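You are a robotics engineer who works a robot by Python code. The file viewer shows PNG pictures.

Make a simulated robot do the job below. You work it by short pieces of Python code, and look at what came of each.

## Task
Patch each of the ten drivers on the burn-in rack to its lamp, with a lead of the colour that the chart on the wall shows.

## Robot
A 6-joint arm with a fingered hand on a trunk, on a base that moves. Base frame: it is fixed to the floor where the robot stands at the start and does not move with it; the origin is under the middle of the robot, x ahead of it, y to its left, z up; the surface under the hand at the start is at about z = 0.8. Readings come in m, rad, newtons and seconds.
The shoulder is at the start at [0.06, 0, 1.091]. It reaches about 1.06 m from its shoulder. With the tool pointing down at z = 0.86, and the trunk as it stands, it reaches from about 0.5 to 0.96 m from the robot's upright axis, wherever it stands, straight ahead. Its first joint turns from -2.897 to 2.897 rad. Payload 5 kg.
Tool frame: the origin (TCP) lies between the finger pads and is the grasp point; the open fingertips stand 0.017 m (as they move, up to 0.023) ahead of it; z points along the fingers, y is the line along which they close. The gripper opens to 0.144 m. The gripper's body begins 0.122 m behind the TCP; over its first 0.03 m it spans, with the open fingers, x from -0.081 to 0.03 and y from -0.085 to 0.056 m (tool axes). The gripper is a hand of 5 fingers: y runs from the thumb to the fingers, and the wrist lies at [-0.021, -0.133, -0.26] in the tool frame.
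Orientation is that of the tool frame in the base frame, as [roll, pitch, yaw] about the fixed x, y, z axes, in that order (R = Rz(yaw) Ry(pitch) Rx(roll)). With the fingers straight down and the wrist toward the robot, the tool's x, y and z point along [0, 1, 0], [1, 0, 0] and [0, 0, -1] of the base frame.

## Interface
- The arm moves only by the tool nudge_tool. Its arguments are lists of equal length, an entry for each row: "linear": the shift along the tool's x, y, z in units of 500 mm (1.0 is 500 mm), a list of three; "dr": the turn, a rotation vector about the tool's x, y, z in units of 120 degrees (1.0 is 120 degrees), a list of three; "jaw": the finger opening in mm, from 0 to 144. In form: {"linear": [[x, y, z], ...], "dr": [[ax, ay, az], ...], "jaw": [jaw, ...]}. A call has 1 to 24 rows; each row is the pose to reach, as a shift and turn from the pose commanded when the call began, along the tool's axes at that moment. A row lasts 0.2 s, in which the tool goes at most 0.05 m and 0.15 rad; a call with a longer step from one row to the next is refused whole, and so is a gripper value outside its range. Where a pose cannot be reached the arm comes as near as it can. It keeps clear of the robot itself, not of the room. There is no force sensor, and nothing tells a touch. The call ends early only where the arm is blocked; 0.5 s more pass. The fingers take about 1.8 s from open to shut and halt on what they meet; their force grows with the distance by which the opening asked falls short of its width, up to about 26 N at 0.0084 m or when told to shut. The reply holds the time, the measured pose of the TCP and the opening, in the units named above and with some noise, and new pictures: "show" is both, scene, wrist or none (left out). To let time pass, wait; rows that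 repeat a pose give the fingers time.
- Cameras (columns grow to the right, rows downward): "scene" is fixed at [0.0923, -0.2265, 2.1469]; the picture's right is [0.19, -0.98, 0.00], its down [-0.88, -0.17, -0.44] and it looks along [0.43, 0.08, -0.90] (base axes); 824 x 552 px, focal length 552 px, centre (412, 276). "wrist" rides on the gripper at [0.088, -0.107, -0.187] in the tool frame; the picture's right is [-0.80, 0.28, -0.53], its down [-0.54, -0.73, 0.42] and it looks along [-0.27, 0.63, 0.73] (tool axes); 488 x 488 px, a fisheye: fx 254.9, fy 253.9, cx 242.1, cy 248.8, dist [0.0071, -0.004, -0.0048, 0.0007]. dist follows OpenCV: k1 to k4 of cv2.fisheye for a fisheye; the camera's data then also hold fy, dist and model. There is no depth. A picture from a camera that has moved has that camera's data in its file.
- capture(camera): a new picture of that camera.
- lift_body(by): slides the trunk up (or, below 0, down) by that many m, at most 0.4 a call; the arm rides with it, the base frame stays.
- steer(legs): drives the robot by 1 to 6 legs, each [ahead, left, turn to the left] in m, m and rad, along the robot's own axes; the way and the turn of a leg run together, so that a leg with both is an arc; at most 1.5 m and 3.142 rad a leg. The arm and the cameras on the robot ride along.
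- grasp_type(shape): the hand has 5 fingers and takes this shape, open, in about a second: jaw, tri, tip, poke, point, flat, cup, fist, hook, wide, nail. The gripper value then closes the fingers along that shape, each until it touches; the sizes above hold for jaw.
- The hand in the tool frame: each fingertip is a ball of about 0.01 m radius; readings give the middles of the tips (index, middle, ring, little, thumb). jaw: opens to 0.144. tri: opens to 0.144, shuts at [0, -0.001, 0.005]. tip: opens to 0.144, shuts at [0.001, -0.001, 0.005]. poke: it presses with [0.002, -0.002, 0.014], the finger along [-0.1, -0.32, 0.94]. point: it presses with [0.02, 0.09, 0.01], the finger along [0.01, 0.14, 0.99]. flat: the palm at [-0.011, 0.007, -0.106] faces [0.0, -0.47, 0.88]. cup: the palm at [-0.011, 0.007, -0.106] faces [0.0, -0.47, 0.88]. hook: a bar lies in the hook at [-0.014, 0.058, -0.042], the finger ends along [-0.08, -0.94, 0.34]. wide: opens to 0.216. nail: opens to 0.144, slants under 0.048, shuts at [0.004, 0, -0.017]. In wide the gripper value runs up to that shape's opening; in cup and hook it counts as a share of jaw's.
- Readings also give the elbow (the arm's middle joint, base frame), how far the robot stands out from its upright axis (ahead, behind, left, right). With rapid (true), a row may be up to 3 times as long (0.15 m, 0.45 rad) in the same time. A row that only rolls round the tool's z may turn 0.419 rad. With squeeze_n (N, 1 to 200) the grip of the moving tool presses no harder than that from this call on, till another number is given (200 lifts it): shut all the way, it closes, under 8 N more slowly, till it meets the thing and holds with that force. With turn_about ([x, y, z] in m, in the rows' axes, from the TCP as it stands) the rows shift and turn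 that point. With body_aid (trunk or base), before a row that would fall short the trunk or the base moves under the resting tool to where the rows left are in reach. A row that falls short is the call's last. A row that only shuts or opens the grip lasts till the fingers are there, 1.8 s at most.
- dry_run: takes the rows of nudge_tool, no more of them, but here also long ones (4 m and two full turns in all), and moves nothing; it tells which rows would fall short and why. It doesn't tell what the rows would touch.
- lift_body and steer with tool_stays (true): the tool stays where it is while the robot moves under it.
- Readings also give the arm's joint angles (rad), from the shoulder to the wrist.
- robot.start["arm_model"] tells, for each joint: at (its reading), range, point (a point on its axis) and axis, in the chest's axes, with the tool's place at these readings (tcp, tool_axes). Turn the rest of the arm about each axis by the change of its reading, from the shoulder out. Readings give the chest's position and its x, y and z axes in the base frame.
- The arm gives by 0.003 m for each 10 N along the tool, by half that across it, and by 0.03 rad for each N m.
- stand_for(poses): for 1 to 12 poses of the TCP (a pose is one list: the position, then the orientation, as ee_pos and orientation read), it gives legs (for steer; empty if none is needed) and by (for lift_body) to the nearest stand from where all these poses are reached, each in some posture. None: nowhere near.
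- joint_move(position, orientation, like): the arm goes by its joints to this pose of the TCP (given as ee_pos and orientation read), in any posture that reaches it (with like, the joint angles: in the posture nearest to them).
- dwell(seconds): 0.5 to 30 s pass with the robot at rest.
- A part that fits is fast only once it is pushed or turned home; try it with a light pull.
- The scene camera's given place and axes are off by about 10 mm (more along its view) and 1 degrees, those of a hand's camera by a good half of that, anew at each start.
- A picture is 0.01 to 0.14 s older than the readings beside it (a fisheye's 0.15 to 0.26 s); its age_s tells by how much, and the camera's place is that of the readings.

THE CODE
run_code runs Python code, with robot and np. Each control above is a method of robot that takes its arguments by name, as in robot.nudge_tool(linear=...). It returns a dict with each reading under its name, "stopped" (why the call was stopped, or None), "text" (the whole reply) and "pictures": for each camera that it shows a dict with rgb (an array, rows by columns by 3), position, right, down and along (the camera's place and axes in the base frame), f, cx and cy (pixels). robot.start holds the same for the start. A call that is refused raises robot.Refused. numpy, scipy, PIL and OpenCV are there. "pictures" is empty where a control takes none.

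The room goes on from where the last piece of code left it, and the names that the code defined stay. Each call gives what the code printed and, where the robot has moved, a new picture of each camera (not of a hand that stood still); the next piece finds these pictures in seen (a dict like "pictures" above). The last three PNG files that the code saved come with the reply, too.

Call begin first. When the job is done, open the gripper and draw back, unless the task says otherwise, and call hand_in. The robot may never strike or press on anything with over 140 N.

Request:
begin()

```text
The code runs in /workdir/runs/start0.
t: 0.0
ee_pos: [0.5339, -0.0723, 1.1494]
orientation: [-3.141, 0.001, 1.571]
finger_gap: 0.1438
shape: jaw
fingertips: [[0.0083, 0.0802, 0.0049], [-0.0163, 0.0817, 0.0065], [-0.0389, 0.0834, 0.0013], [-0.0605, 0.0808, -0.0264], [-0.0005, -0.0827, 0.003]]
joint angles: [0.271, -0.274, 0.0, 2.018, -0.012, 0.913, -0.621]
elbow: [0.0071, 0.0151, 1.4415]
trunk travel left (down, up): [-0.5, 0.09]
robot x, y, heading: [-0.0025, -0.0025, -0.0]
stands out: [0.641, 0.319, 0.319, 0.319]
chest position: [-0.0004, -0.0002, 1.0909]
chest axes: [[1.0, 0.0, -0.0004], [0.0, 1.0, -0.0002], [0.0004, 0.0002, 1.0]]
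at 0 s; pictures: scene, wrist
```

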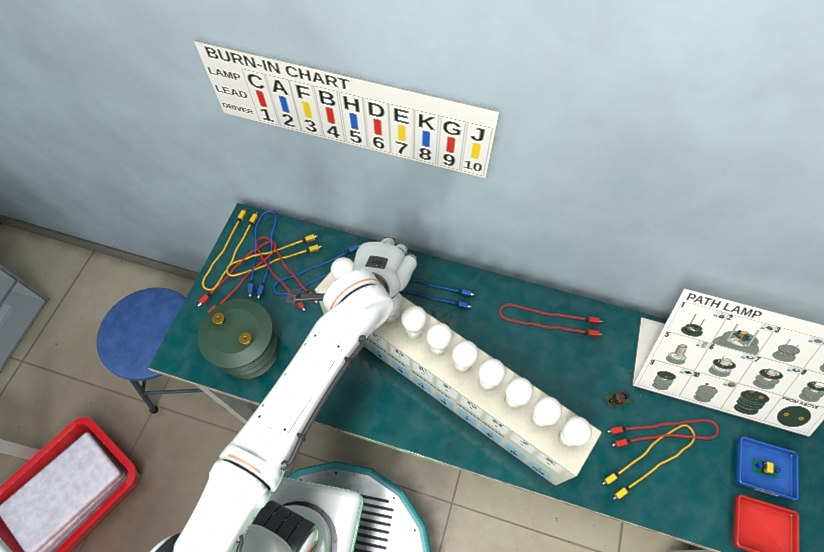

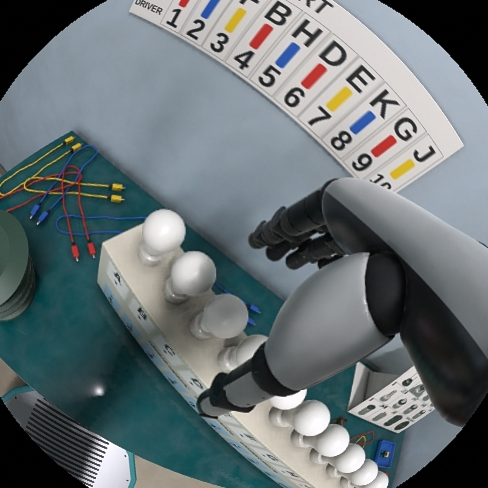

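```python
import json
from PIL import Image
s=robot.start
for k,v in s.items():
    if k!='pictures': print(k, v)
for c,p in s['pictures'].items():
    print(c,{k:v for k,v in p.items() if k!='rgb'})
def save(rgb,name,box=None,z=1):
    im=Image.fromarray(rgb)
    if box is not None: im=im.crop(box)
    im=im.resize((int(im.width*z),int(im.height*z)),Image.LANCZOS)
    im.save(name)
p=s['pictures']['scene']['rgb']
save(p,'a.png',(180,30,520,200),4)
save(p,'b.png',(170,190,490,400),4)
save(p,'c.png',(400,270,760,520),4)
```

```text
stopped None
text t: 0.0
ee_pos: [0.5339, -0.0723, 1.1494]
orientation: [-3.141, 0.001, 1.571]
finger_gap: 0.1438
shape: jaw
fingertips: [[0.0083, 0.0802, 0.0049], [-0.0163, 0.0817, 0.0065], [-0.0389, 0.0834, 0.0013], [-0.0605, 0.0808, -0.0264], [-0.0005, -0.0827, 0.003]]
joint angles: [0.271, -0.274, 0.0, 2.018, -0.012, 0.913, -0.621]
elbow: [0.0071, 0.0151, 1.4415]
trunk travel left (down, up): [-0.5, 0.09]
robot x, y, heading: [-0.0025, -0.0025, -0.0]
stands out: [0.641, 0.319, 0.319, 0.319]
chest position: [-0.0004, -0.0002, 1.0909]
chest axes: [[1.0, 0.0, -0.0004], [0.0, 1.0, -0.0002], [0.0004, 0.0002, 1.0]]
t 0.0
ee_pos [0.5339, -0.0723, 1.1494]
orientation [-3.141, 0.001, 1.571]
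finger_gap 0.1438
shape jaw
fingertips [[0.0083, 0.0802, 0.0049], [-0.0163, 0.0817, 0.0065], [-0.0389, 0.0834, 0.0013], [-0.0605, 0.0808, -0.0264], [-0.0005, -0.0827, 0.003]]
joint angles [0.271, -0.274, 0.0, 2.018, -0.012, 0.913, -0.621]
elbow [0.0071, 0.0151, 1.4415]
trunk travel left (down, up) [-0.5, 0.09]
robot x, y, heading [-0.0025, -0.0025, -0.0]
stands out [0.641, 0.319, 0.319, 0.319]
chest position [-0.0004, -0.0002, 1.0909]
chest axes [[1.0, 0.0, -0.0004], [0.0, 1.0, -0.0002], [0.0004, 0.0002, 1.0]]
arm_model {'at': [0.26983, -0.27471, 0.0, 2.0176, -0.01187, 0.91368, -0.62204], 'range': [[-2.86234, 2.86234], [-1.46608, 2.05949], [0.0, 0.0], [0.03491, 2.56563], [-2.86234, 2.86234], [-2.86234, 2.86234], [-3.00197, 3.00197]], 'point': [[0.0596, -0.0002, -0.1714], [0.0596, -0.0003, 0.0003], [0.0318, 0.0074, 0.1024], [0.0032, 0.0152, 0.3513], [0.1343, -0.0211, 0.3675], [0.3993, -0.0943, 0.3198], [0.4414, -0.0943, 0.2639]], 'axis': [[0.0004, 0.0002, -1.0], [0.2666, 0.9638, 0.0003], [0.0, 0.0, 0.0], [0.2666, 0.9638, 0.0003], [0.9497, -0.2626, -0.1708], [0.7041, 0.7037, -0.0953], [0.6022, 0.0001, -0.7983]], 'slides': [False, False, False, False, False, False, False], 'tcp': [0.5327, -0.073, 0.0597], 'tool_axes': [[0.0001, 1.0, 0.0002], [1.0, -0.0001, 0.0005], [0.0005, 0.0002, -1.0]]}
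scene {'position': array([ 0.0923, -0.2265,  2.1469]), 'right': array([ 0.1931, -0.9812,  0.    ]), 'down': array([-0.8825, -0.1736, -0.4371]), 'along': array([ 0.4288,  0.0844, -0.8994]), 'f': 552.1, 'cx': 412.0, 'cy': 276.0, 'age_s': 0.075}
wrist {'position': array([0.4267, 0.0147, 1.3369]), 'right': array([ 0.2844, -0.7962,  0.534 ]), 'down': array([-0.7257, -0.5428, -0.4228]), 'along': array([ 0.6264, -0.2673, -0.7323]), 'f': 254.9, 'cx': 242.1, 'cy': 248.8, 'fy': 253.9, 'dist': array([ 0.0071, -0.004 , -0.0048,  0.0007]), 'model': 'fisheye', 'age_s': 0.205}
at 0 s; pictures: a.png, b.png, c.png
```

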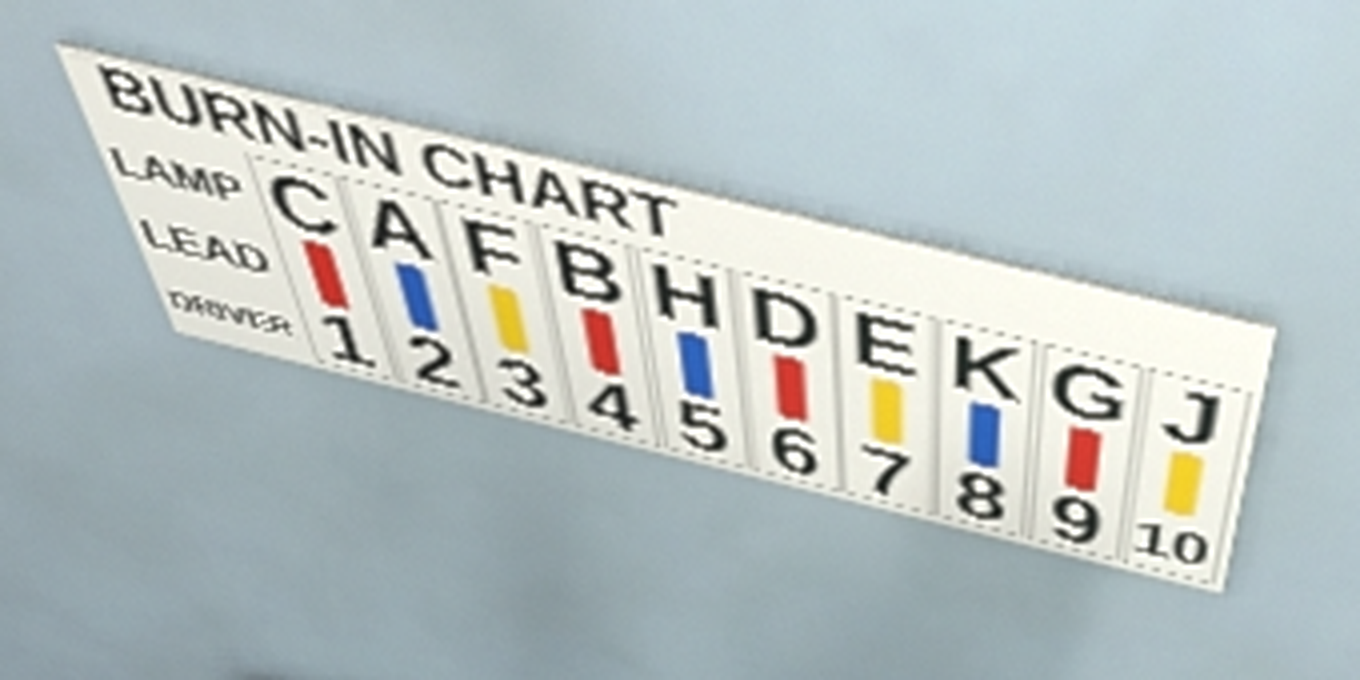

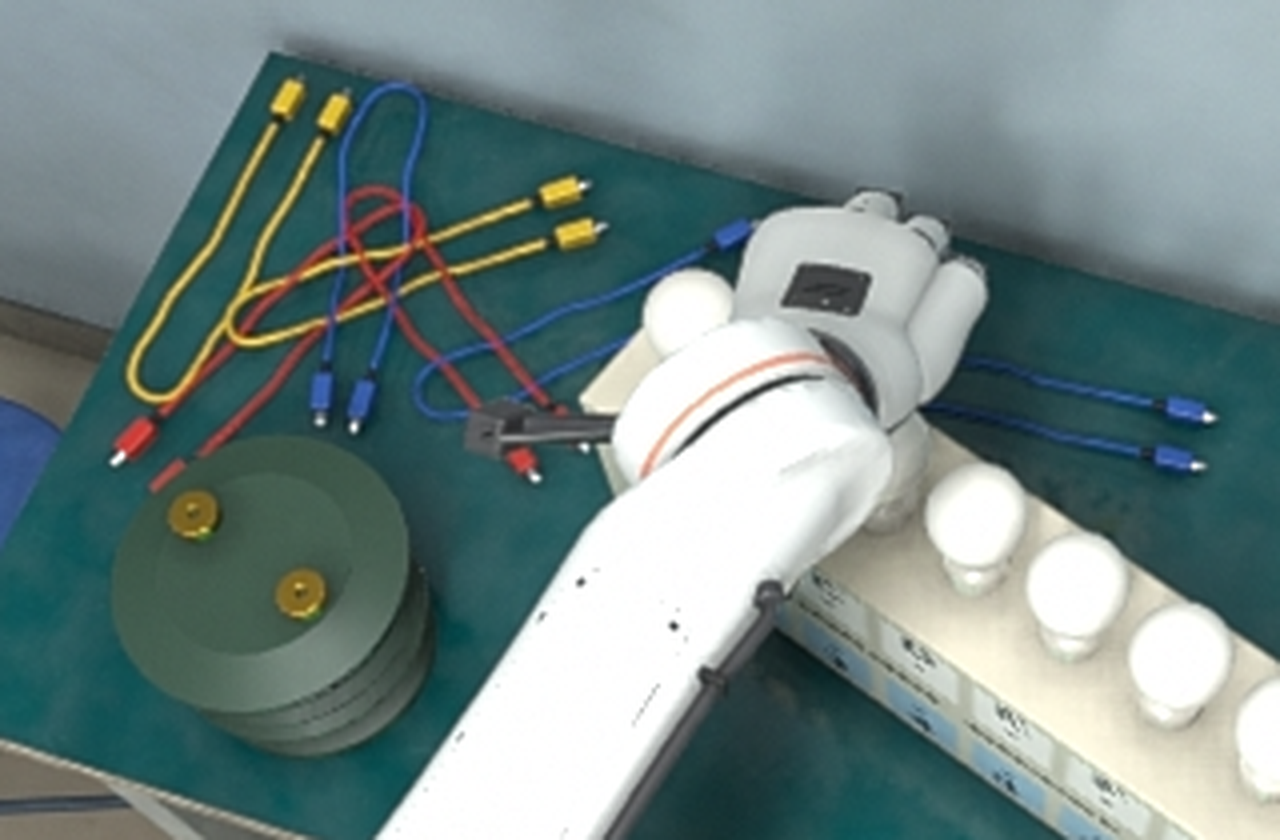

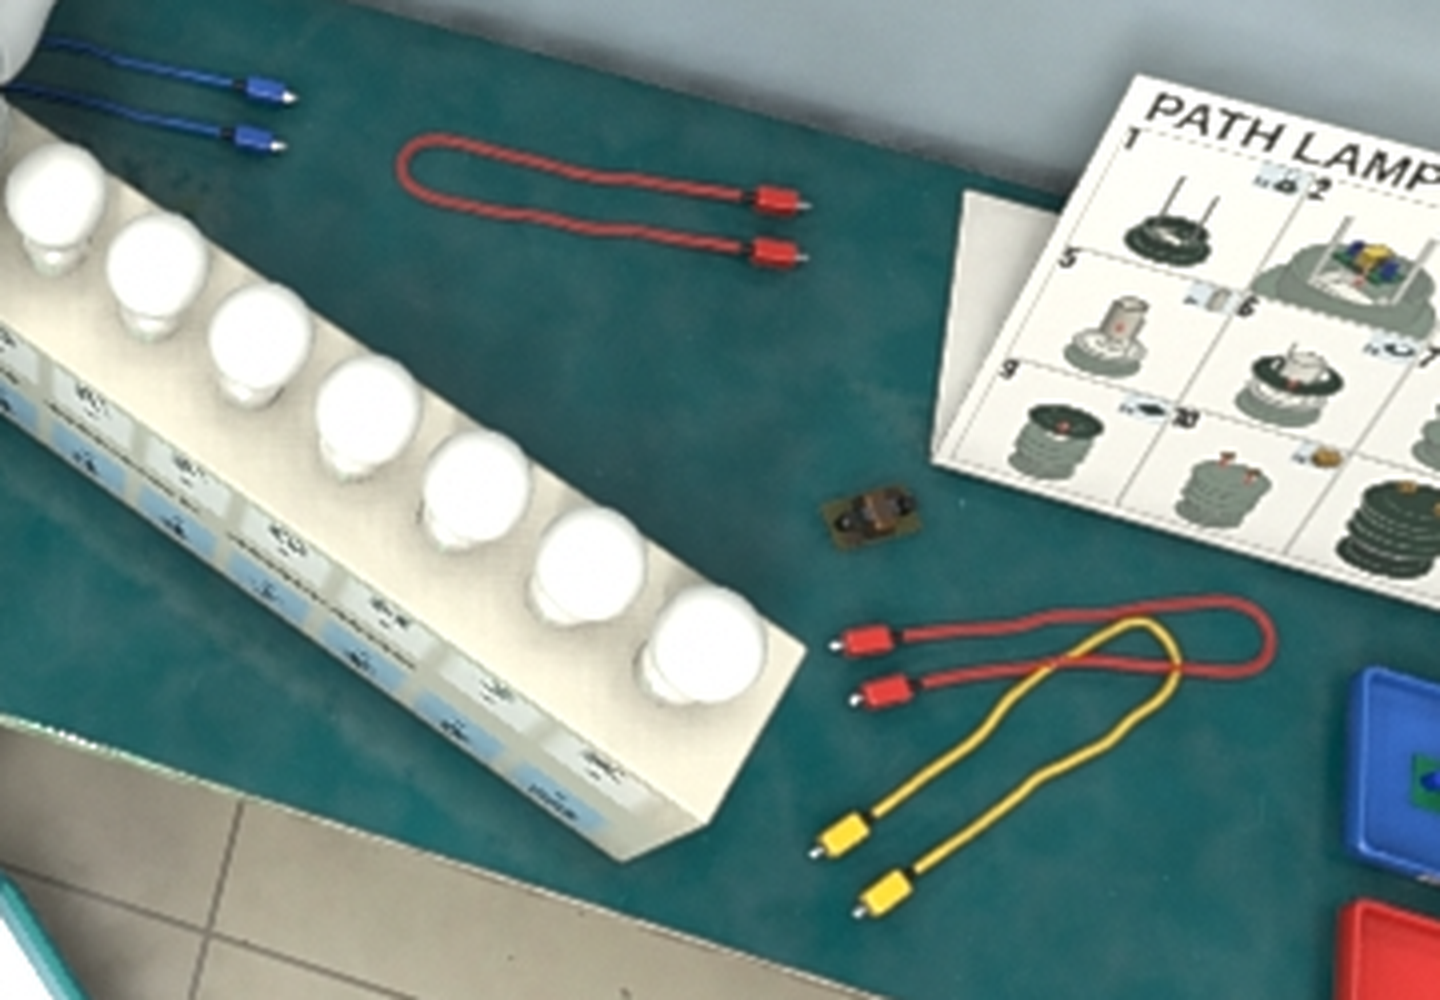

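```python
import time, cv2
from scipy.spatial.transform import Rotation as Rot
np.set_printoptions(precision=4,suppress=True,linewidth=160)
def camR(p): return np.array([p['right'],p['down'],p['along']],float).T
def ray(p,uv):
    uv=np.array(uv,float).reshape(-1,2)
    if p.get('model')=='fisheye':
        K=np.array([[p['f'],0,p['cx']],[0,p['fy'],p['cy']],[0,0,1.]])
        x=(uv[:,0]-p['cx'])/p['f']; y=(uv[:,1]-p['cy'])/p['fy']
        td=np.hypot(x,y); th=td.copy(); k=p['dist']
        for i in range(10):
            f=th*(1+k[0]*th**2+k[1]*th**4+k[2]*th**6+k[3]*th**8)-td
            df=1+3*k[0]*th**2+5*k[1]*th**4+7*k[2]*th**6+9*k[3]*th**8
            th-=f/df
        sc=np.sin(th)/np.maximum(td,1e-9)
        d=np.stack([x*sc,y*sc,np.cos(th)],1)
    else:
        d=np.stack([(uv[:,0]-p['cx'])/p['f'],(uv[:,1]-p['cy'])/p['f'],np.ones(len(uv))],1)
        d/=np.linalg.norm(d,axis=1)[:,None]
    return d@camR(p).T
def onz(p,uv,z):
    d=ray(p,uv); o=np.array(p['position']); t=(z-o[2])/d[:,2]
    return (o+d*t[:,None]).squeeze()
def proj(p,X):
    X=np.array(X,float).reshape(-1,3); c=(X-p['position'])@camR(p)
    if p.get('model')=='fisheye':
        r=np.hypot(c[:,0],c[:,1]); th=np.arctan2(r,c[:,2]); k=p['dist']
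        td=th*(1+k[0]*th**2+k[1]*th**4+k[2]*th**6+k[3]*th**8)
        return np.stack([p['cx']+p['f']*td*c[:,0]/np.maximum(r,1e-9),p['cy']+p['fy']*td*c[:,1]/np.maximum(r,1e-9)],1).squeeze()
    return np.stack([p['cx']+p['f']*c[:,0]/c[:,2],p['cy']+p['f']*c[:,1]/c[:,2]],1).squeeze()
S0=s['pictures']['scene']; W0=s['pictures']['wrist']
for n,uv in dict(tbl_bl=(238,203),tbl_fl=(149,369),tbl_f2=(700,547),tbl_b=(660,313),rack_fr_bottom=(556,485),rack_b2=(370,351),y1=(242,215),y2=(253,218),y3=(310,238),y4=(314,248),r1=(203,300),r2=(300,305),b1=(250,289),b2=(260,291),b3=(353,249),b5=(466,292),b6=(463,304),r5=(594,320),r6=(593,333),r7=(617,430),r8=(621,443),y5=(610,479),y6=(621,493),pathlamp=(242,352),board=(617,399),sheet=(633,386)).items():
    print(n,onz(S0,uv,0.8))
for z in (0.9,0.95,1.0):
    print(z,onz(S0,(577,476),z),onz(S0,(601,432),z),onz(S0,(315,290),z))
save(W0['rgb'],'a.png',None,2.5)
```

```text
tbl_bl [0.8679 0.4402 0.8   ]
tbl_fl [0.3528 0.4969 0.8   ]
tbl_f2 [ 0.2088 -0.8464  0.8   ]
tbl_b [ 0.7542 -0.7602  0.8   ]
rack_fr_bottom [ 0.2758 -0.5266  0.8   ]
rack_b2 [ 0.5056 -0.0362  0.8   ]
y1 [0.8311 0.4155 0.8   ]
y2 [0.8275 0.3814 0.8   ]
y3 [0.7955 0.2036 0.8   ]
y4 [0.7668 0.184  0.8   ]
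r1 [0.5577 0.431  0.8   ]
r2 [0.5936 0.1741 0.8   ]
b1 [0.6125 0.3187 0.8   ]
b2 [0.6121 0.2905 0.8   ]
b3 [0.7846 0.0768 0.8   ]
b5 [ 0.7157 -0.251   0.8   ]
b6 [ 0.6797 -0.2485  0.8   ]
r5 [ 0.7009 -0.5911  0.8   ]
r6 [ 0.6641 -0.5904  0.8   ]
r7 [ 0.4277 -0.6595  0.8   ]
r8 [ 0.3991 -0.6698  0.8   ]
y5 [ 0.3128 -0.6474  0.8   ]
y6 [ 0.2872 -0.6732  0.8   ]
pathlamp [0.4402 0.2825 0.8   ]
board [ 0.5029 -0.657   0.8   ]
sheet [ 0.5432 -0.6947  0.8   ]
0.9 [ 0.289  -0.5468  0.9   ] [ 0.3916 -0.5929  0.9   ] [0.6024 0.1191 0.9   ]
0.95 [ 0.2811 -0.534   0.95  ] [ 0.3796 -0.5782  0.95  ] [0.582  0.1053 0.95  ]
1.0 [ 0.2732 -0.5211  1.    ] [ 0.3676 -0.5635  1.    ] [0.5615 0.0914 1.    ]
at 0 s; pictures: a.png
```

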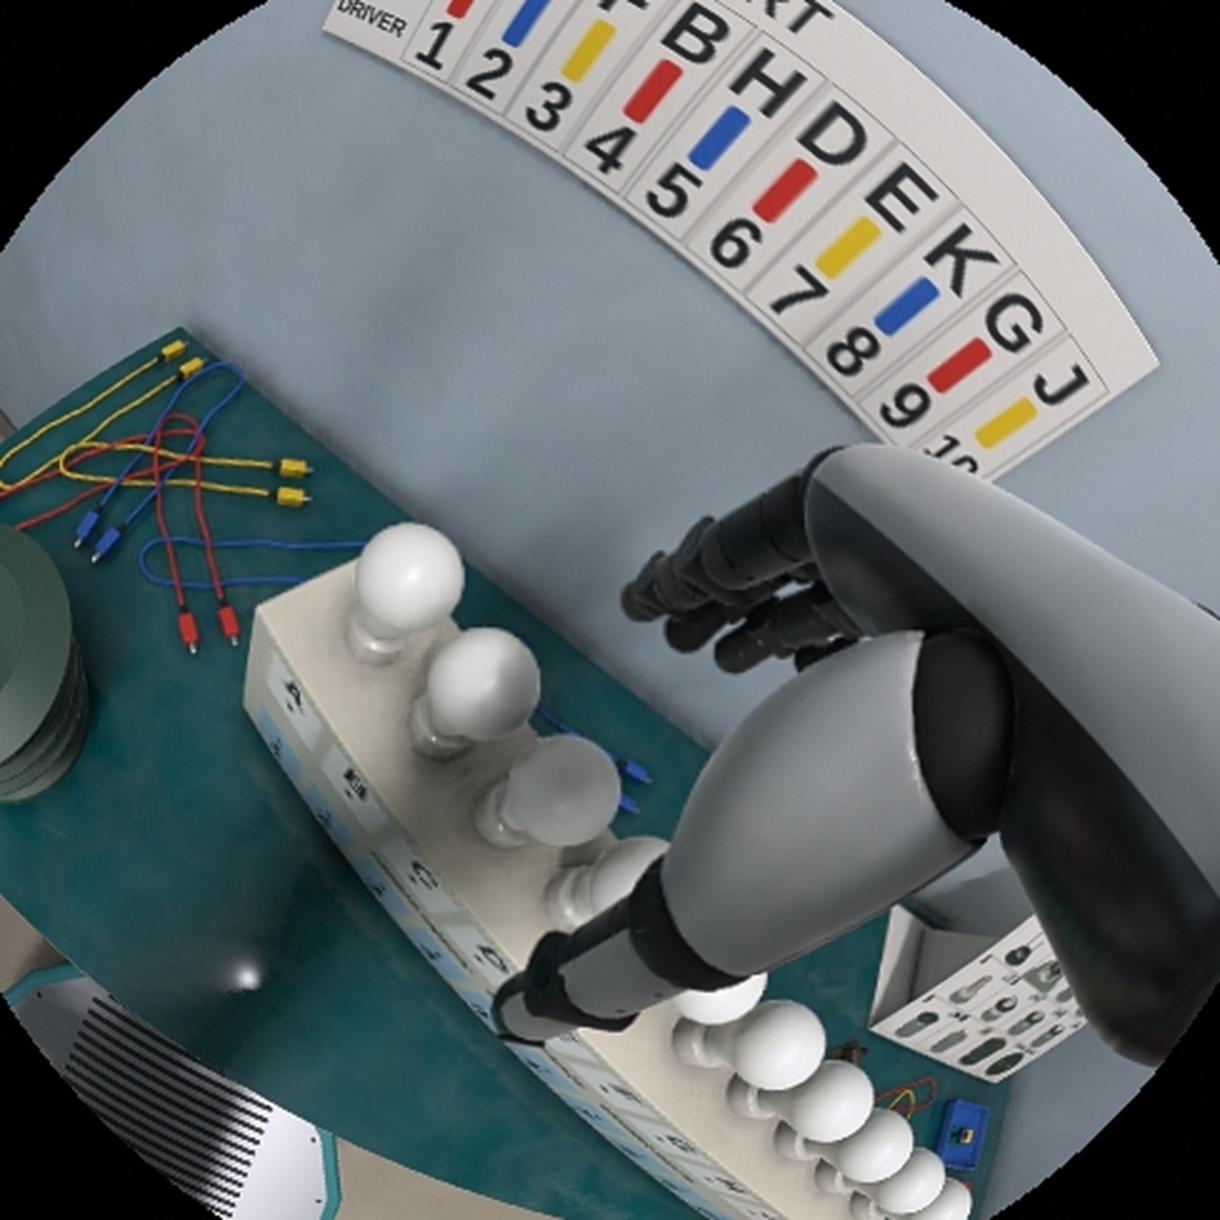

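```python
import pickle, os
def Rof(o): return Rot.from_euler('xyz',o).as_matrix()
def eul(R): return Rot.from_matrix(R).as_euler('xyz')
class St: pass
st=St(); st.p=np.array([0.5330,-0.0728,1.150]); st.R=Rof([np.pi,0,np.pi/2]); st.jaw=144; st.last=s; st.log=[]
def sync(r):
    st.p=np.array(r['ee_pos']); st.R=Rof(r['orientation']); st.last=r
def rows_for(poses,p0=None,R0=None):
    p0=st.p if p0 is None else p0; R0=st.R if R0 is None else R0
    lin=[list(map(float,R0.T@(p-p0)/0.5)) for p,R,j in poses]
    dr=[list(map(float,Rot.from_matrix(R0.T@R).as_rotvec()/np.radians(120))) for p,R,j in poses]
    return dict(linear=lin,dr=dr,jaw=[float(j) for p,R,j in poses])
def run_rows(poses,show=None,**kw):
    r=None
    i=0
    while i<len(poses):
        ch=poses[i:i+24]
        # keep the turn of a call under 115 deg and the shift under 0.5 m
        n=0
        for p,R,j in ch:
            if np.linalg.norm(Rot.from_matrix(st.R.T@R).as_rotvec())>2.0 or np.abs(st.R.T@(p-st.p)).max()>0.49: break
            n+=1
        ch=ch[:max(n,1)]; i+=len(ch)
        a=rows_for(ch); a.update(kw)
        if show and i>=len(poses): a['show']=show
        r=robot.nudge_tool(**a)
        st.p,st.R,st.jaw=ch[-1][0].copy(),ch[-1][1].copy(),ch[-1][2]; st.last=r
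        e=np.array(r['ee_pos'])-st.p; ea=Rot.from_matrix(Rof(r['orientation'])@st.R.T).as_rotvec()
        st.err=e; st.erra=ea
        if r['stopped'] or np.linalg.norm(e)>0.012 or np.linalg.norm(ea)>0.06:
            print('!! stopped',r['stopped'],'err',e,ea); print(r['text']); sync(r); raise RuntimeError('move fell short')
    return r
def interp(p0,R0,p1,R1,j,v=0.04,w=0.12):
    rv=Rot.from_matrix(R0.T@R1).as_rotvec()
    n=int(max(1,np.ceil(np.linalg.norm(p1-p0)/v),np.ceil(np.linalg.norm(rv)/w)))
    return [(p0+(p1-p0)*k/n,R0@Rot.from_rotvec(rv*k/n).as_matrix(),j) for k in range(1,n+1)]
def goto(p=None,R=None,jaw=None,v=0.04,w=0.12,show=None,hold=0,**kw):
    p=st.p if p is None else np.array(p,float); R=st.R if R is None else R; j=st.jaw if jaw is None else jaw
    ps=interp(st.p,st.R,p,R,j,v,w); ps+=[ps[-1]]*hold
    return run_rows(ps,show=show,**kw)
def brief(r=None):
    r=r or st.last
    print('t',r['t'],'pos',np.array(r['ee_pos']),'ori',r['orientation'],'gap',r['finger_gap'],'q',r['joint angles'],'chest',r['chest position'])
r=goto([0.50,-0.07,1.28]); brief(); print(st.err,st.erra)
for sh in ('tri','tip','nail'):
    r=robot.grasp_type(shape=sh); print(sh,r['finger_gap'],r['fingertips'])
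    for j in (60,40,30,18,0):
        r=goto(jaw=j,hold=1); print('  ',j,r['finger_gap'],r['fingertips'])
    c=robot.capture(camera='wrist'); save(c['pictures']['wrist']['rgb'],sh+'.png',None,2)
    r=goto(jaw=144,hold=1)
print(c.keys())
```

```text
t 1.3 pos [ 0.5    -0.0691  1.2802] ori [3.141, 0.001, 1.569] gap 0.1439 q [0.288, -0.339, 0.0, 1.754, -0.173, 1.302, -0.682] chest [-0.0005, -0.0002, 1.0908]
[0.     0.0009 0.0002] [-0.001  -0.0006 -0.0018]
tri 0.1435 [[0.0129, 0.0811, 0.005], [-0.0134, 0.0825, 0.0062], [-0.0373, -0.0113, -0.0751], [-0.0515, -0.0123, -0.0809], [-0.0005, -0.0827, 0.003]]
   60 0.0608 [[0.0116, 0.0394, 0.0054], [-0.0132, 0.0399, 0.0043], [-0.0348, -0.01, -0.0777], [-0.0515, -0.0123, -0.0872], [0.0003, -0.041, 0.0042]]
   40 0.0384 [[0.0136, 0.0294, 0.0067], [-0.0128, 0.0297, 0.0055], [-0.0348, -0.01, -0.0777], [-0.0518, -0.0121, -0.0886], [0.0, -0.0307, 0.0049]]
   30 0.0307 [[0.012, 0.0252, 0.0043], [-0.013, 0.0244, 0.0051], [-0.035, -0.0098, -0.0794], [-0.0516, -0.0114, -0.0882], [-0.0003, -0.0262, 0.0035]]
   18 0.0177 [[0.0113, 0.0177, 0.0052], [-0.013, 0.0182, 0.0046], [-0.035, -0.0098, -0.0794], [-0.0518, -0.0136, -0.0875], [-0.0002, -0.0192, 0.0039]]
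   0 0.0002 [[0.0122, 0.0065, 0.0051], [-0.0142, 0.0045, 0.0051], [-0.0351, -0.0097, -0.0817], [-0.0515, -0.012, -0.0905], [0.0003, -0.0034, 0.0028]]
tip 0.1314 [[-0.0006, 0.0809, 0.0034], [-0.0119, -0.0036, -0.0596], [-0.0346, -0.0098, -0.0801], [-0.0507, -0.0116, -0.0881], [-0.0003, -0.0822, 0.0032]]
   60 0.0601 [[0.0005, 0.0405, 0.0061], [-0.012, -0.0062, -0.0658], [-0.0346, -0.0098, -0.0801], [-0.052, -0.012, -0.0866], [0.0007, -0.0419, 0.0038]]
   40 0.0389 [[0.0002, 0.0298, 0.0061], [-0.0134, -0.0056, -0.0662], [-0.0346, -0.0101, -0.078], [-0.0505, -0.012, -0.0874], [0.0001, -0.0306, 0.0042]]
   30 0.0284 [[0.0002, 0.0246, 0.006], [-0.0121, -0.0051, -0.0677], [-0.0356, -0.0099, -0.0786], [-0.0515, -0.012, -0.0878], [-0.0002, -0.0259, 0.004]]
   18 0.0167 [[0.0006, 0.0182, 0.006], [-0.0116, -0.0048, -0.067], [-0.0356, -0.0099, -0.0786], [-0.052, -0.0121, -0.0865], [-0.0002, -0.0197, 0.0035]]
   0 0.0002 [[0.0029, 0.0078, 0.0065], [-0.0124, -0.0064, -0.0726], [-0.0352, -0.011, -0.0827], [-0.0512, -0.0121, -0.0919], [0.0005, -0.0067, 0.0042]]
nail 0.1326 [[0.0018, 0.0793, 0.005], [-0.0117, -0.0055, -0.0667], [-0.0346, -0.0094, -0.0791], [-0.0525, -0.0109, -0.088], [0.0009, -0.0833, 0.0028]]
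   60 0.06 [[0.0, 0.0403, -0.0045], [-0.0117, -0.0055, -0.0667], [-0.0346, -0.0102, -0.0778], [-0.0519, -0.0118, -0.0878], [0.0007, -0.0414, -0.006]]
   40 0.0397 [[0.0031, 0.0294, -0.016], [-0.0128, -0.0061, -0.0671], [-0.0351, -0.0112, -0.0781], [-0.0514, -0.0123, -0.0882], [0.0019, -0.0321, -0.0161]]
   30 0.0295 [[0.0034, 0.0251, -0.0165], [-0.0116, -0.0062, -0.0676], [-0.0353, -0.0114, -0.0782], [-0.0514, -0.0116, -0.0881], [0.0034, -0.026, -0.0188]]
   18 0.0177 [[0.0039, 0.0192, -0.0159], [-0.0125, -0.0041, -0.0672], [-0.0348, -0.0093, -0.0779], [-0.0511, -0.0119, -0.0876], [0.0027, -0.0204, -0.0182]]
   0 0.0 [[0.0059, 0.0063, -0.0163], [-0.0117, -0.0056, -0.0721], [-0.0345, -0.0096, -0.0831], [-0.0513, -0.0101, -0.0922], [0.003, -0.0082, -0.0192]]
dict_keys(['stopped', 'text', 'taken', 'pictures'])
at 41 s; pictures: scene, wrist, tri.png, tip.png, nail.png
```

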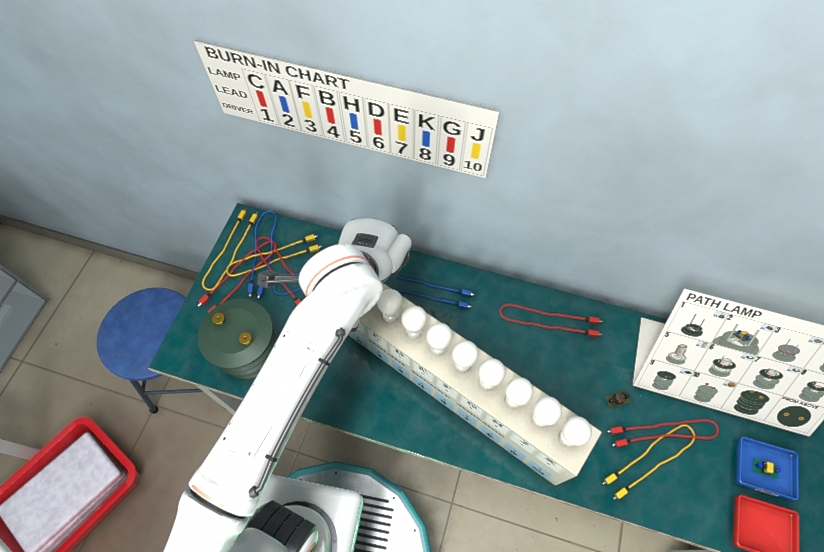

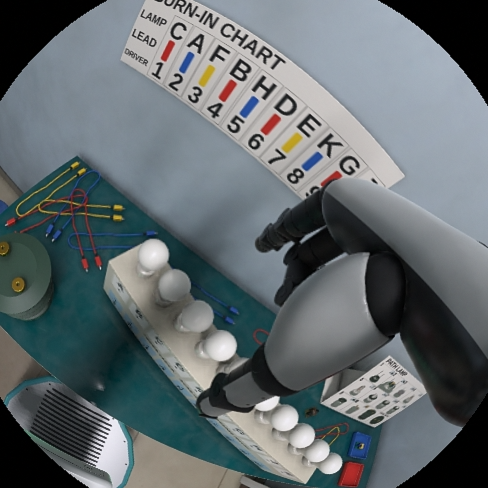

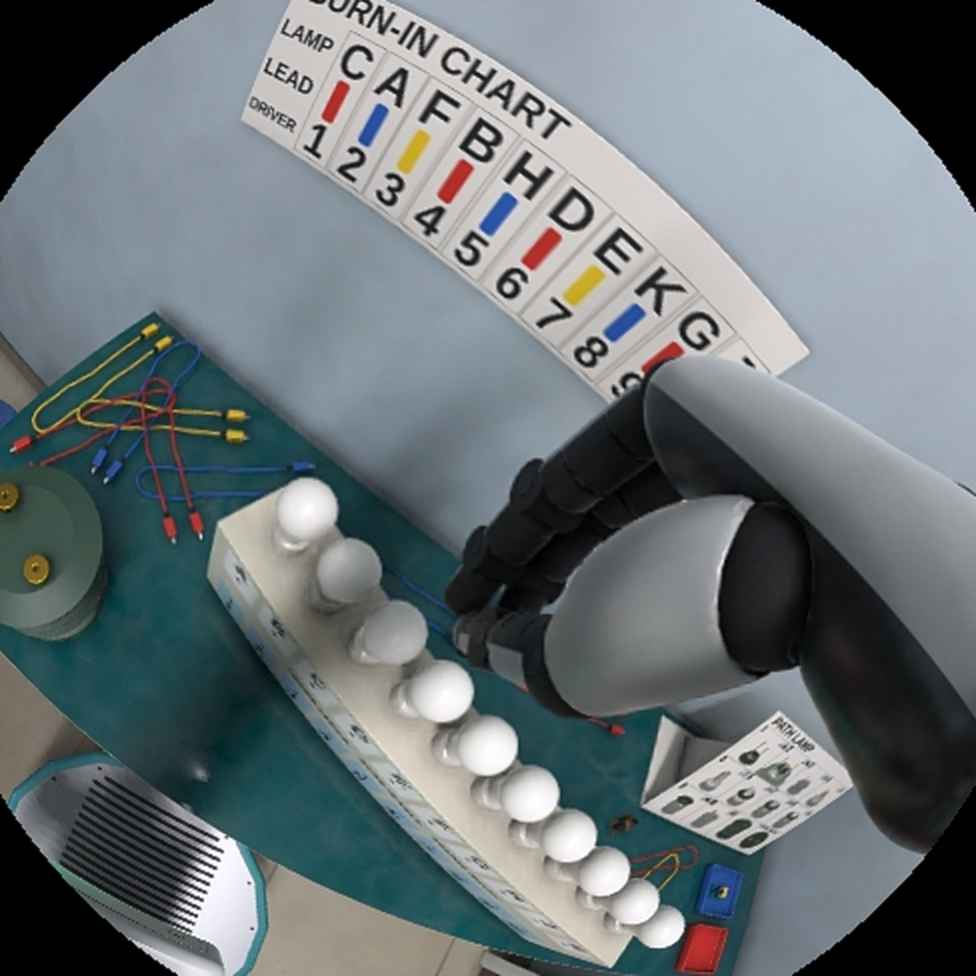

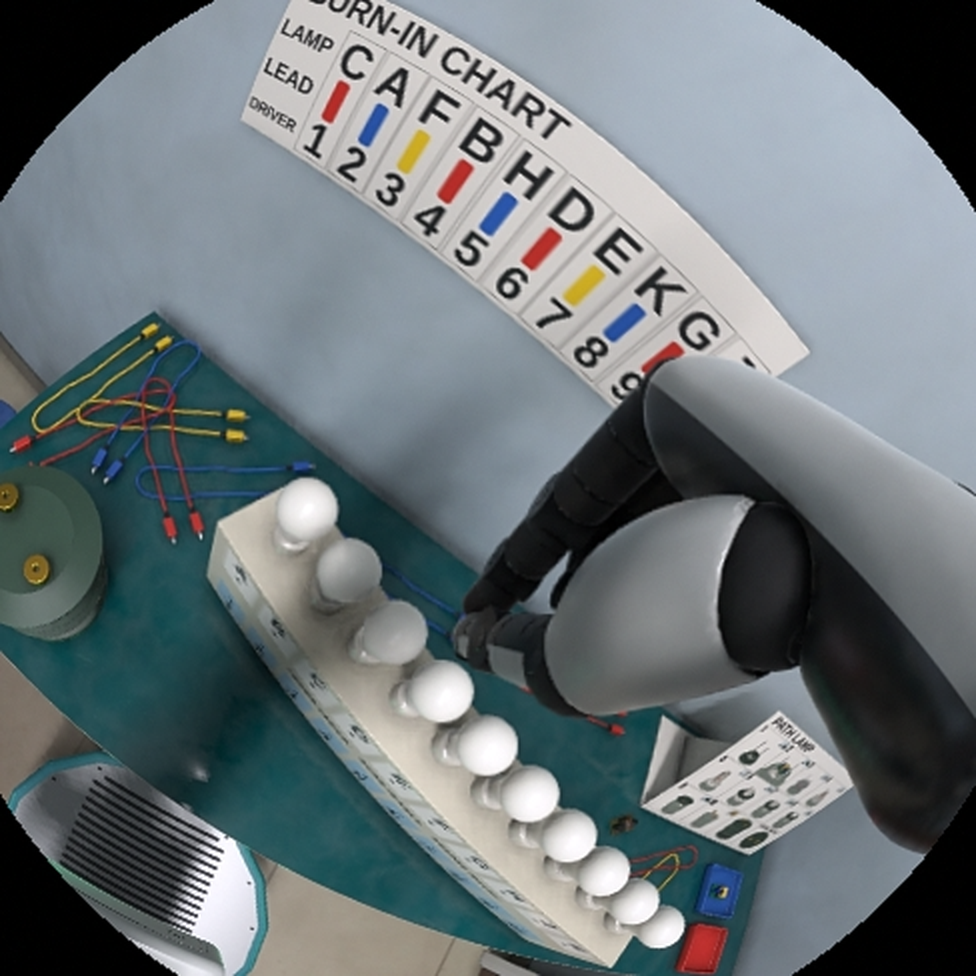

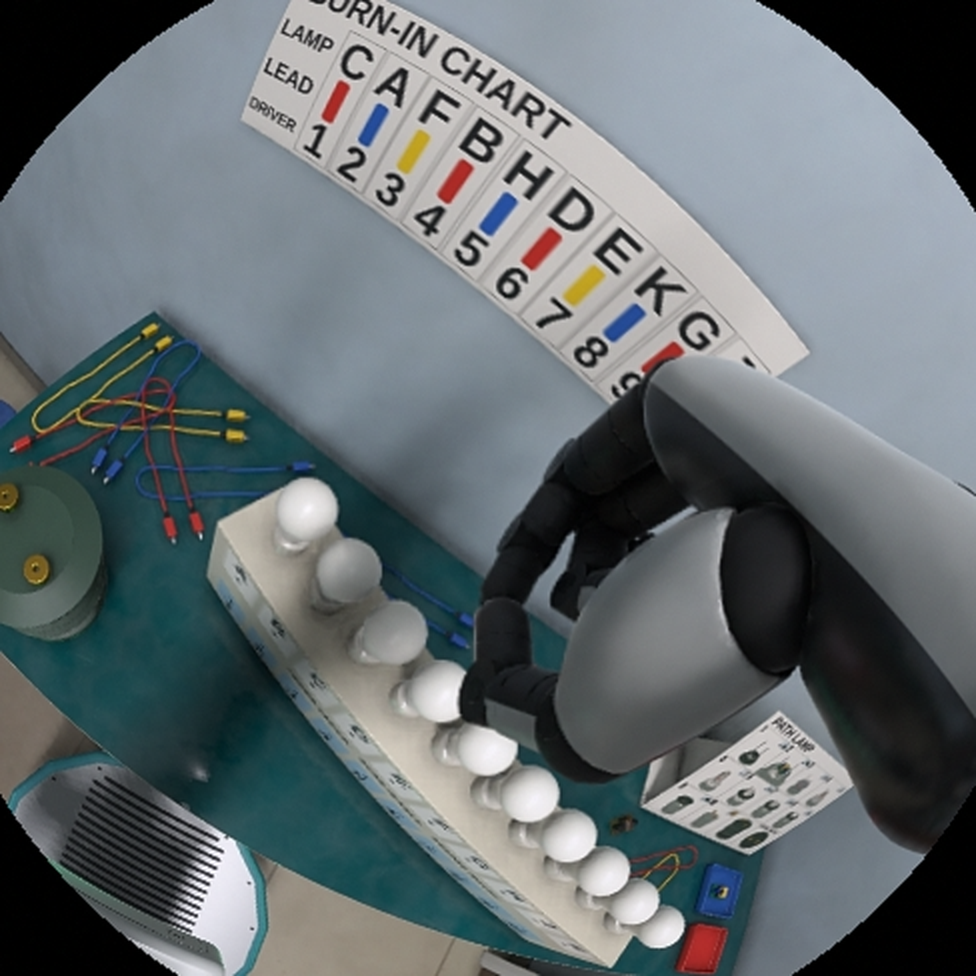

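```python
AM=s['arm_model']; Q0=np.array(AM['at']); AX=np.array(AM['axis'],float); PT=np.array(AM['point'],float); RNG=np.array(AM['range'])
for i in range(7):
    if np.linalg.norm(AX[i])>0: AX[i]/=np.linalg.norm(AX[i])
TA=np.array(AM['tool_axes']).T; u,_,vt=np.linalg.svd(TA); TA=u@vt; TCP0=np.array(AM['tcp'])
def rod(a,t):
    K=np.array([[0,-a[2],a[1]],[a[2],0,-a[0]],[-a[1],a[0],0]]); return np.eye(3)+np.sin(t)*K+(1-np.cos(t))*K@K
def Rz(t): return rod([0,0,1],t)
def fk(q,base):
    # base=(x,y,heading,chest z)
    R=Rz(base[2]); t=np.array([base[0],base[1],base[3]]); pts=[];axs=[]
    for i in range(7):
        pts.append(R@PT[i]+t); axs.append(R@AX[i])
        if i==2: continue
        Ri=rod(AX[i],q[i]-Q0[i]); t=t+R@(PT[i]-Ri@PT[i]); R=R@Ri
    return R@TCP0+t,R@TA,np.array(pts),np.array(axs)
JI=[0,1,3,4,5,6]
def ik(p,R,q,base,it=40):
    q=np.array(q,float).copy()
    for k in range(it):
        pp,RR,pts,axs=fk(q,base)
        e=np.r_[p-pp,0.3*Rot.from_matrix(R@RR.T).as_rotvec()]
        if np.linalg.norm(e)<1e-5: break
        J=np.array([np.r_[np.cross(axs[i],pp-pts[i]),0.3*axs[i]] for i in JI]).T
        dq=J.T@np.linalg.solve(J@J.T+1e-5*np.eye(6),e)
        m=np.abs(dq).max()
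        if m>0.4: dq*=0.4/m
        q[JI]+=dq; q=np.clip(q,RNG[:,0],RNG[:,1])
    return q,np.linalg.norm(e)
def curbase(r=None):
    r=r or st.last; c=r['chest position']; a=r['chest axes'][0]
    return np.array([c[0],c[1],np.arctan2(a[1],a[0]),c[2]])
def curq(r=None): return np.array((r or st.last)['joint angles'])
pp,RR,pts,axs=fk(curq(),curbase()); print(pp,st.last['ee_pos'],eul(RR)); print((pts-pp)@RR)
def tri(obs):
    A=np.zeros((3,3));b=np.zeros(3)
    for p,uv in obs:
        d=ray(p,uv)[0]; M=np.eye(3)-np.outer(d,d); A+=M; b+=M@p['position']
    X=np.linalg.solve(A,b)
    return X,[np.round(proj(p,X)-uv,1) for p,uv in obs]
W1=seen['wrist']; S1=seen['scene']
print('nut1',tri([(S1,(218,318.5)),(W1,(3,247.5))]))
print('nut2',tri([(S1,(245,338.5)),(W1,(18.5,284.5))]))
print('bulbA',tri([(S0,(342,268)),(W1,(153,255)),(W0,(164,231))]))
print('bulbK',tri([(S0,(576,431)),(W1,(330,463))]))
print('rack FL top',tri([(S0,(315,290)),(W1,(109.5,262)),(W0,(103,243))]))
print('rack FR top',tri([(S0,(577,476)),(W1,(306,484))]))
print('tbl corner',tri([(S0,(238,203)),(W1,(78,156)),(W0,(72,130.5))]))
print('chart BL',tri([(S0,(223,113)),(W1,(121,61)),(W0,(129,13))]))
print('chart BR',tri([(S0,(499,112)),(W1,(404,176.5)),(W0,(463.5,144.5))]))
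```

```text
[ 0.499  -0.0696  1.2799] [0.5001, -0.0689, 1.28] [-3.141  -0.      1.5706]
[[ 0.0691 -0.4397  0.3607]
 [ 0.069  -0.4398  0.189 ]
 [ 0.0788 -0.4734  0.0888]
 [ 0.0913 -0.5163 -0.1578]
 [ 0.0564 -0.3978 -0.2169]
 [-0.0213 -0.1333 -0.2602]
 [-0.0213 -0.0912 -0.2042]]
nut1 (array([0.4801, 0.322 , 0.9217]), [array([-0.6, -1.3]), array([-0. ,  1.7])])
nut2 (array([0.4442, 0.2422, 0.9145]), [array([ 0.4, -0.1]), array([-0.4, -0. ])])
bulbA (array([0.5798, 0.0205, 1.1103]), [array([-0.4, -1.5]), array([-0.5,  1.8]), array([0.3, 0.4])])
bulbK (array([ 0.3475, -0.4961,  1.0768]), [array([ 1.2, -2.8]), array([-1.5,  2. ])])
rack FL top (array([0.5445, 0.0747, 1.0667]), [array([ 0.4, -4.4]), array([-0.8,  3.5]), array([-2.7,  2.4])])
rack FR top (array([ 0.2774, -0.5224,  1.0027]), [array([ 1.2, -2.2]), array([-1.3,  1.4])])
tbl corner (array([0.8416, 0.4021, 0.8595]), [array([ 3.9, -1.8]), array([-2. ,  0.7]), array([-1.9, -0.7])])
chart BL (array([0.8641, 0.3453, 1.1998]), [array([ 4.2, -1.3]), array([-2.3,  0.5]), array([-2. , -1.5])])
chart BR (array([ 0.8025, -0.2415,  1.3938]), [array([-1.5, -2.1]), array([-0.6,  0.9]), array([1.1, 1.9])])
at 41 s; pictures: none, as the robot has not moved
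```

```python
UP=np.array([0,0,1.])
rk=St(); rk.O=np.array([0.2758,-0.5266,0.8]); rk.u=np.array([-0.424,-0.906,0]); rk.n=np.array([0.906,-0.424,0]); rk.L=0.72; rk.D=0.115; rk.H=0.185
rk.u/=np.linalg.norm(rk.u); rk.n/=np.linalg.norm(rk.n)
def RW(a,b,z): return np.array([*(rk.O+a*rk.u+b*rk.n)[:2],z])   # a along face (right +, 0 at right end), b into the face
def toR(X):
    X=np.array(X); d=X-rk.O; return np.stack([d@rk.u,d@rk.n,X[...,2]],-1)
PL=np.array([0.455,0.275]); PLr=0.10; PLh=0.96
def sdbox(P,lo,hi):
    c=(np.array(lo)+hi)/2; h=(np.array(hi)-lo)/2; q=np.abs(P-c)-h
    return np.linalg.norm(np.maximum(q,0),axis=1)+np.minimum(q.max(1),0)
WALLP=np.array([0.868,0.44]); WALLN=np.array([-0.9950,0.100])
def sdall(P):
    Q=toR(P); d={}
    T=np.stack([(P[:,:2]-WALLP)@WALLN,(P[:,:2]-WALLP)@np.array([-0.1,-0.995]),P[:,2]],1)
    d['table']=sdbox(T,[0,0,0.5],[0.53,2,0.8])
    d['rack']=sdbox(Q,[-rk.L,0,0.7],[0,rk.D,0.8+rk.H])
    d['lamps']=sdbox(Q,[-rk.L+0.01,rk.D/2-0.03,0.9],[-0.01,rk.D/2+0.04,1.12])
    a=np.stack([np.linalg.norm(P[:,:2]-PL,axis=1)-PLr,P[:,2]-PLh],1)
    d['plamp']=np.linalg.norm(np.maximum(a,0),axis=1)+np.minimum(a.max(1),0)
    d['wall']=T[:,0]
    d['sheet']=sdbox(P,[0.50,-1.2,0.7],[0.8,-0.68,1.08])
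    return d
def hand_sph(gap=0.03):
    g=gap/2+0.01
    L=[(0.003,g+0.008,-0.025,0.011),(0.008,g*0.6+0.025,-0.05,0.013),(0.012,0.042,-0.08,0.016),
       (0.003,-g-0.008,-0.022,0.012),(0.005,-g*0.6-0.03,-0.05,0.016),(0.01,-0.058,-0.08,0.024),(0.008,-0.06,-0.11,0.026)]
    for x,z in ((-0.014,-0.045),(-0.037,-0.055),(-0.058,-0.068)):
        L+=[(x,0.02,z,0.013),(x,0.04,z-0.025,0.014),(x,-0.005,z-0.02,0.013)]
    for x in (-0.055,-0.025,0.005):
        for y,z in ((0.025,-0.115),(-0.01,-0.135),(-0.045,-0.16)): L.append((x,y,z,0.03))
    L+=[(-0.021,-0.07,-0.18,0.05),(-0.021,-0.091,-0.204,0.055),(-0.021,-0.133,-0.26,0.065),(0.088,-0.107,-0.187,0.03),(0.05,-0.11,-0.21,0.025)]
    return np.array(L)
def clear(p,R,q=None,base=None,gap=0.03):
    H=hand_sph(gap); P=H[:,:3]@R.T+p; r=H[:,3]
    if q is not None:
        _,_,pts,_=fk(q,base)
        for a,b,rr in ((pts[5],pts[4],0.055),(pts[4],pts[3],0.07),(pts[3],pts[1],0.075)):
            t=np.linspace(0,1,7)[:,None]; P=np.vstack([P,a+(b-a)*t]); r=np.r_[r,[rr]*7]
    d=sdall(P); return {k:round(float((v-r).min()),3) for k,v in d.items()}
def checkpath(poses,q=None,base=None,gap=None,verbose=True):
    q=curq() if q is None else q; base=curbase() if base is None else base
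    worst={}; emax=0; dqm=0; mlim=9; q6=9
    for p,R,j in poses:
        q2,e=ik(p,R,q,base); dqm=max(dqm,np.abs(q2-q).max()); q=q2; emax=max(emax,e)
        mlim=min(mlim,np.minimum(q-RNG[:,0],RNG[:,1]-q)[JI].min()); q6=min(q6,abs(q[5]))
        for k,v in clear(p,R,q,base,gap if gap is not None else j/1000).items(): worst[k]=min(worst.get(k,9),v)
    if verbose: print('ikerr %.4f dqmax %.2f limit %.2f |q6|min %.2f'%(emax,dqm,mlim,q6),worst,'qend',np.round(q,2))
    return dict(e=emax,dq=dqm,lim=mlim,q6=q6,clr=worst,q=q)
def Rplug(d,tilt,roll=0):
    # tool rotation when the pin points along d (horizontal), hand leaning back by tilt, rolled about d
    d=np.array(d,float); d/=np.linalg.norm(d); t=np.radians(tilt)
    x=d*np.cos(t)+UP*np.sin(t); z=d*np.sin(t)-UP*np.cos(t); R=np.array([x,np.cross(z,x),z]).T
    return rod(d,np.radians(roll))@R
b=curbase(); print(b)
for a in (-0.65,-0.36,-0.06):
    for z in (0.85,0.95):
        p=RW(a,-0.03,z); R=Rplug(rk.n,35)
        for base in (b,np.array([-0.15,0.1,0,1.09]),np.array([-0.15,-0.1,0,1.0])):
            q,e=ik(p,R,curq(),base,100); print(a,z,base,np.round(q,2),round(e,4),min(clear(p,R,q,base).items(),key=lambda t:t[1]))
```

```text
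[-0.0005 -0.0002  0.      1.0909]
-0.65 0.85 [-0.0005 -0.0002  0.      1.0909] [-0.62  0.52  0.    2.08 -1.25  1.37  3.  ] 0.0185 ('plamp', -0.025)
-0.65 0.85 [-0.15  0.1   0.    1.09] [-0.31  0.68  0.    1.76 -1.37  1.29  2.84] 0.0 ('plamp', -0.025)
-0.65 0.85 [-0.15 -0.1   0.    1.  ] [-0.61  0.74  0.    1.39 -1.33  1.78  2.55] 0.0 ('plamp', -0.025)
-0.65 0.95 [-0.0005 -0.0002  0.      1.0909] [-0.62  0.3   0.    2.07 -1.26  1.56  2.82] 0.0 ('rack', 0.028)
-0.65 0.95 [-0.15  0.1   0.    1.09] [-0.31  0.5   0.    1.76 -1.35  1.42  2.63] 0.0 ('rack', 0.028)
-0.65 0.95 [-0.15 -0.1   0.    1.  ] [-0.61  0.63  0.    1.31 -1.41  1.96  2.33] 0.0 ('rack', 0.028)
-0.36 0.85 [-0.0005 -0.0002  0.      1.0909] [-0.02  0.15  0.    2.57 -1.77  1.    3.  ] 0.1064 ('rack', 0.028)
-0.36 0.85 [-0.15  0.1   0.    1.09] [ 0.24  0.43  0.    2.23 -1.78  0.87  3.  ] 0.0328 ('rack', 0.028)
-0.36 0.85 [-0.15 -0.1   0.    1.  ] [-0.26  0.22  0.    2.22 -1.39  1.26  2.82] 0.0 ('rack', 0.028)
-0.36 0.95 [-0.0005 -0.0002  0.      1.0909] [-0.02 -0.25  0.    2.57 -1.47  1.09  2.8 ] 0.0878 ('rack', 0.028)
-0.36 0.95 [-0.15  0.1   0.    1.09] [ 0.24  0.19  0.    2.22 -1.54  0.92  2.74] 0.0 ('rack', 0.028)
-0.36 0.95 [-0.15 -0.1   0.    1.  ] [-0.26  0.03  0.    2.14 -1.35  1.44  2.52] 0.0 ('rack', 0.028)
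-0.06 0.85 [-0.0005 -0.0002  0.      1.0909] [ 1.15  0.24  0.    2.57  0.47 -0.62  0.88] 0.0015 ('rack', 0.028)
-0.06 0.85 [-0.15  0.1   0.    1.09] [ 0.94  0.51  0.    2.08  1.02 -0.47  0.4 ] 0.0 ('rack', 0.028)
-0.06 0.85 [-0.15 -0.1   0.    1.  ] [ 0.56 -0.    0.    2.49 -1.79  0.67  2.91] 0.0 ('rack', 0.028)
-0.06 0.95 [-0.0005 -0.0002  0.      1.0909] [ 1.15 -0.09  0.    2.56  0.82 -0.27  0.33] 0.0 ('rack', 0.028)
-0.06 0.95 [-0.15  0.1   0.    1.09] [ 0.94  0.3   0.    2.07 -1.78  0.37  2.75] 0.0 ('rack', 0.028)
-0.06 0.95 [-0.15 -0.1   0.    1.  ] [ 0.56 -0.22  0.    2.41 -1.35  0.74  2.34] 0.0 ('rack', 0.028)
at 41 s; pictures: none, as the robot has not moved
```

```python
def jpath(q1,q0=None,base=None,jaw=None,v=0.04,w=0.12):
    q0=curq() if q0 is None else q0; base=curbase() if base is None else base; j=st.jaw if jaw is None else jaw
    N=200; F=[fk(q0+(np.array(q1)-q0)*k/N,base)[:2] for k in range(N+1)]
    c=np.r_[0,np.cumsum([max(np.linalg.norm(F[k+1][0]-F[k][0])/v,np.linalg.norm(Rot.from_matrix(F[k][1].T@F[k+1][1]).as_rotvec())/w,np.abs(np.array(q1)-q0).max()/N/0.15) for k in range(N)])]
    n=int(np.ceil(c[-1]))+0; out=[]
    for k in range(1,n+1):
        t=np.interp(c[-1]*k/n,c,np.linspace(0,1,N+1)); p,R=fk(q0+(np.array(q1)-q0)*t,base)[:2]; out.append((p,R,j))
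    return out
VIEWS=[]
def snap(name=None,wait=0.5,z=2,keep=True):
    r=robot.dwell(seconds=wait); st.last=r
    c=robot.capture(camera='wrist')['pictures']['wrist']
    c['ee']=np.array(r['ee_pos']); c['Ree']=Rof(r['orientation']); c['q']=curq(r); c['base']=curbase(r); c['cmd']=(st.p.copy(),st.R.copy()); c['tips']=r['fingertips']; c['gap']=r['finger_gap']
    if keep: VIEWS.append(c)
    if name: save(c['rgb'],name,None,z)
    return c
r=robot.grasp_type(shape='tip'); goto(jaw=40)
q=curq(); 
qa=np.array([1.3,-0.3,0,1.5,0,2.0,-0.68])
ps=jpath(qa); o=checkpath(ps); print(len(ps),ps[-1][0])
if min(o['clr'].values())>0.05:
    run_rows(ps); brief(); snap('a.png')
```

```text
ikerr 0.0000 dqmax 0.11 limit 0.84 |q6|min 1.37 {'table': 0.297, 'rack': 0.314, 'lamps': 0.181, 'plamp': 0.329, 'wall': 0.267, 'sheet': 0.494} qend [ 1.3  -0.3   0.    1.5   0.    2.   -0.68]
10 [ 0.3268 -0.2523  1.4038]
t 46.9 pos [ 0.3261 -0.2524  1.4055] ori [-2.908, -0.605, 0.572] gap 0.0375 q [1.307, -0.3, 0.0, 1.499, 0.003, 2.004, -0.688] chest [-0.0001, -0.0016, 1.0909]
at 47 s; pictures: scene, wrist, a.png
```

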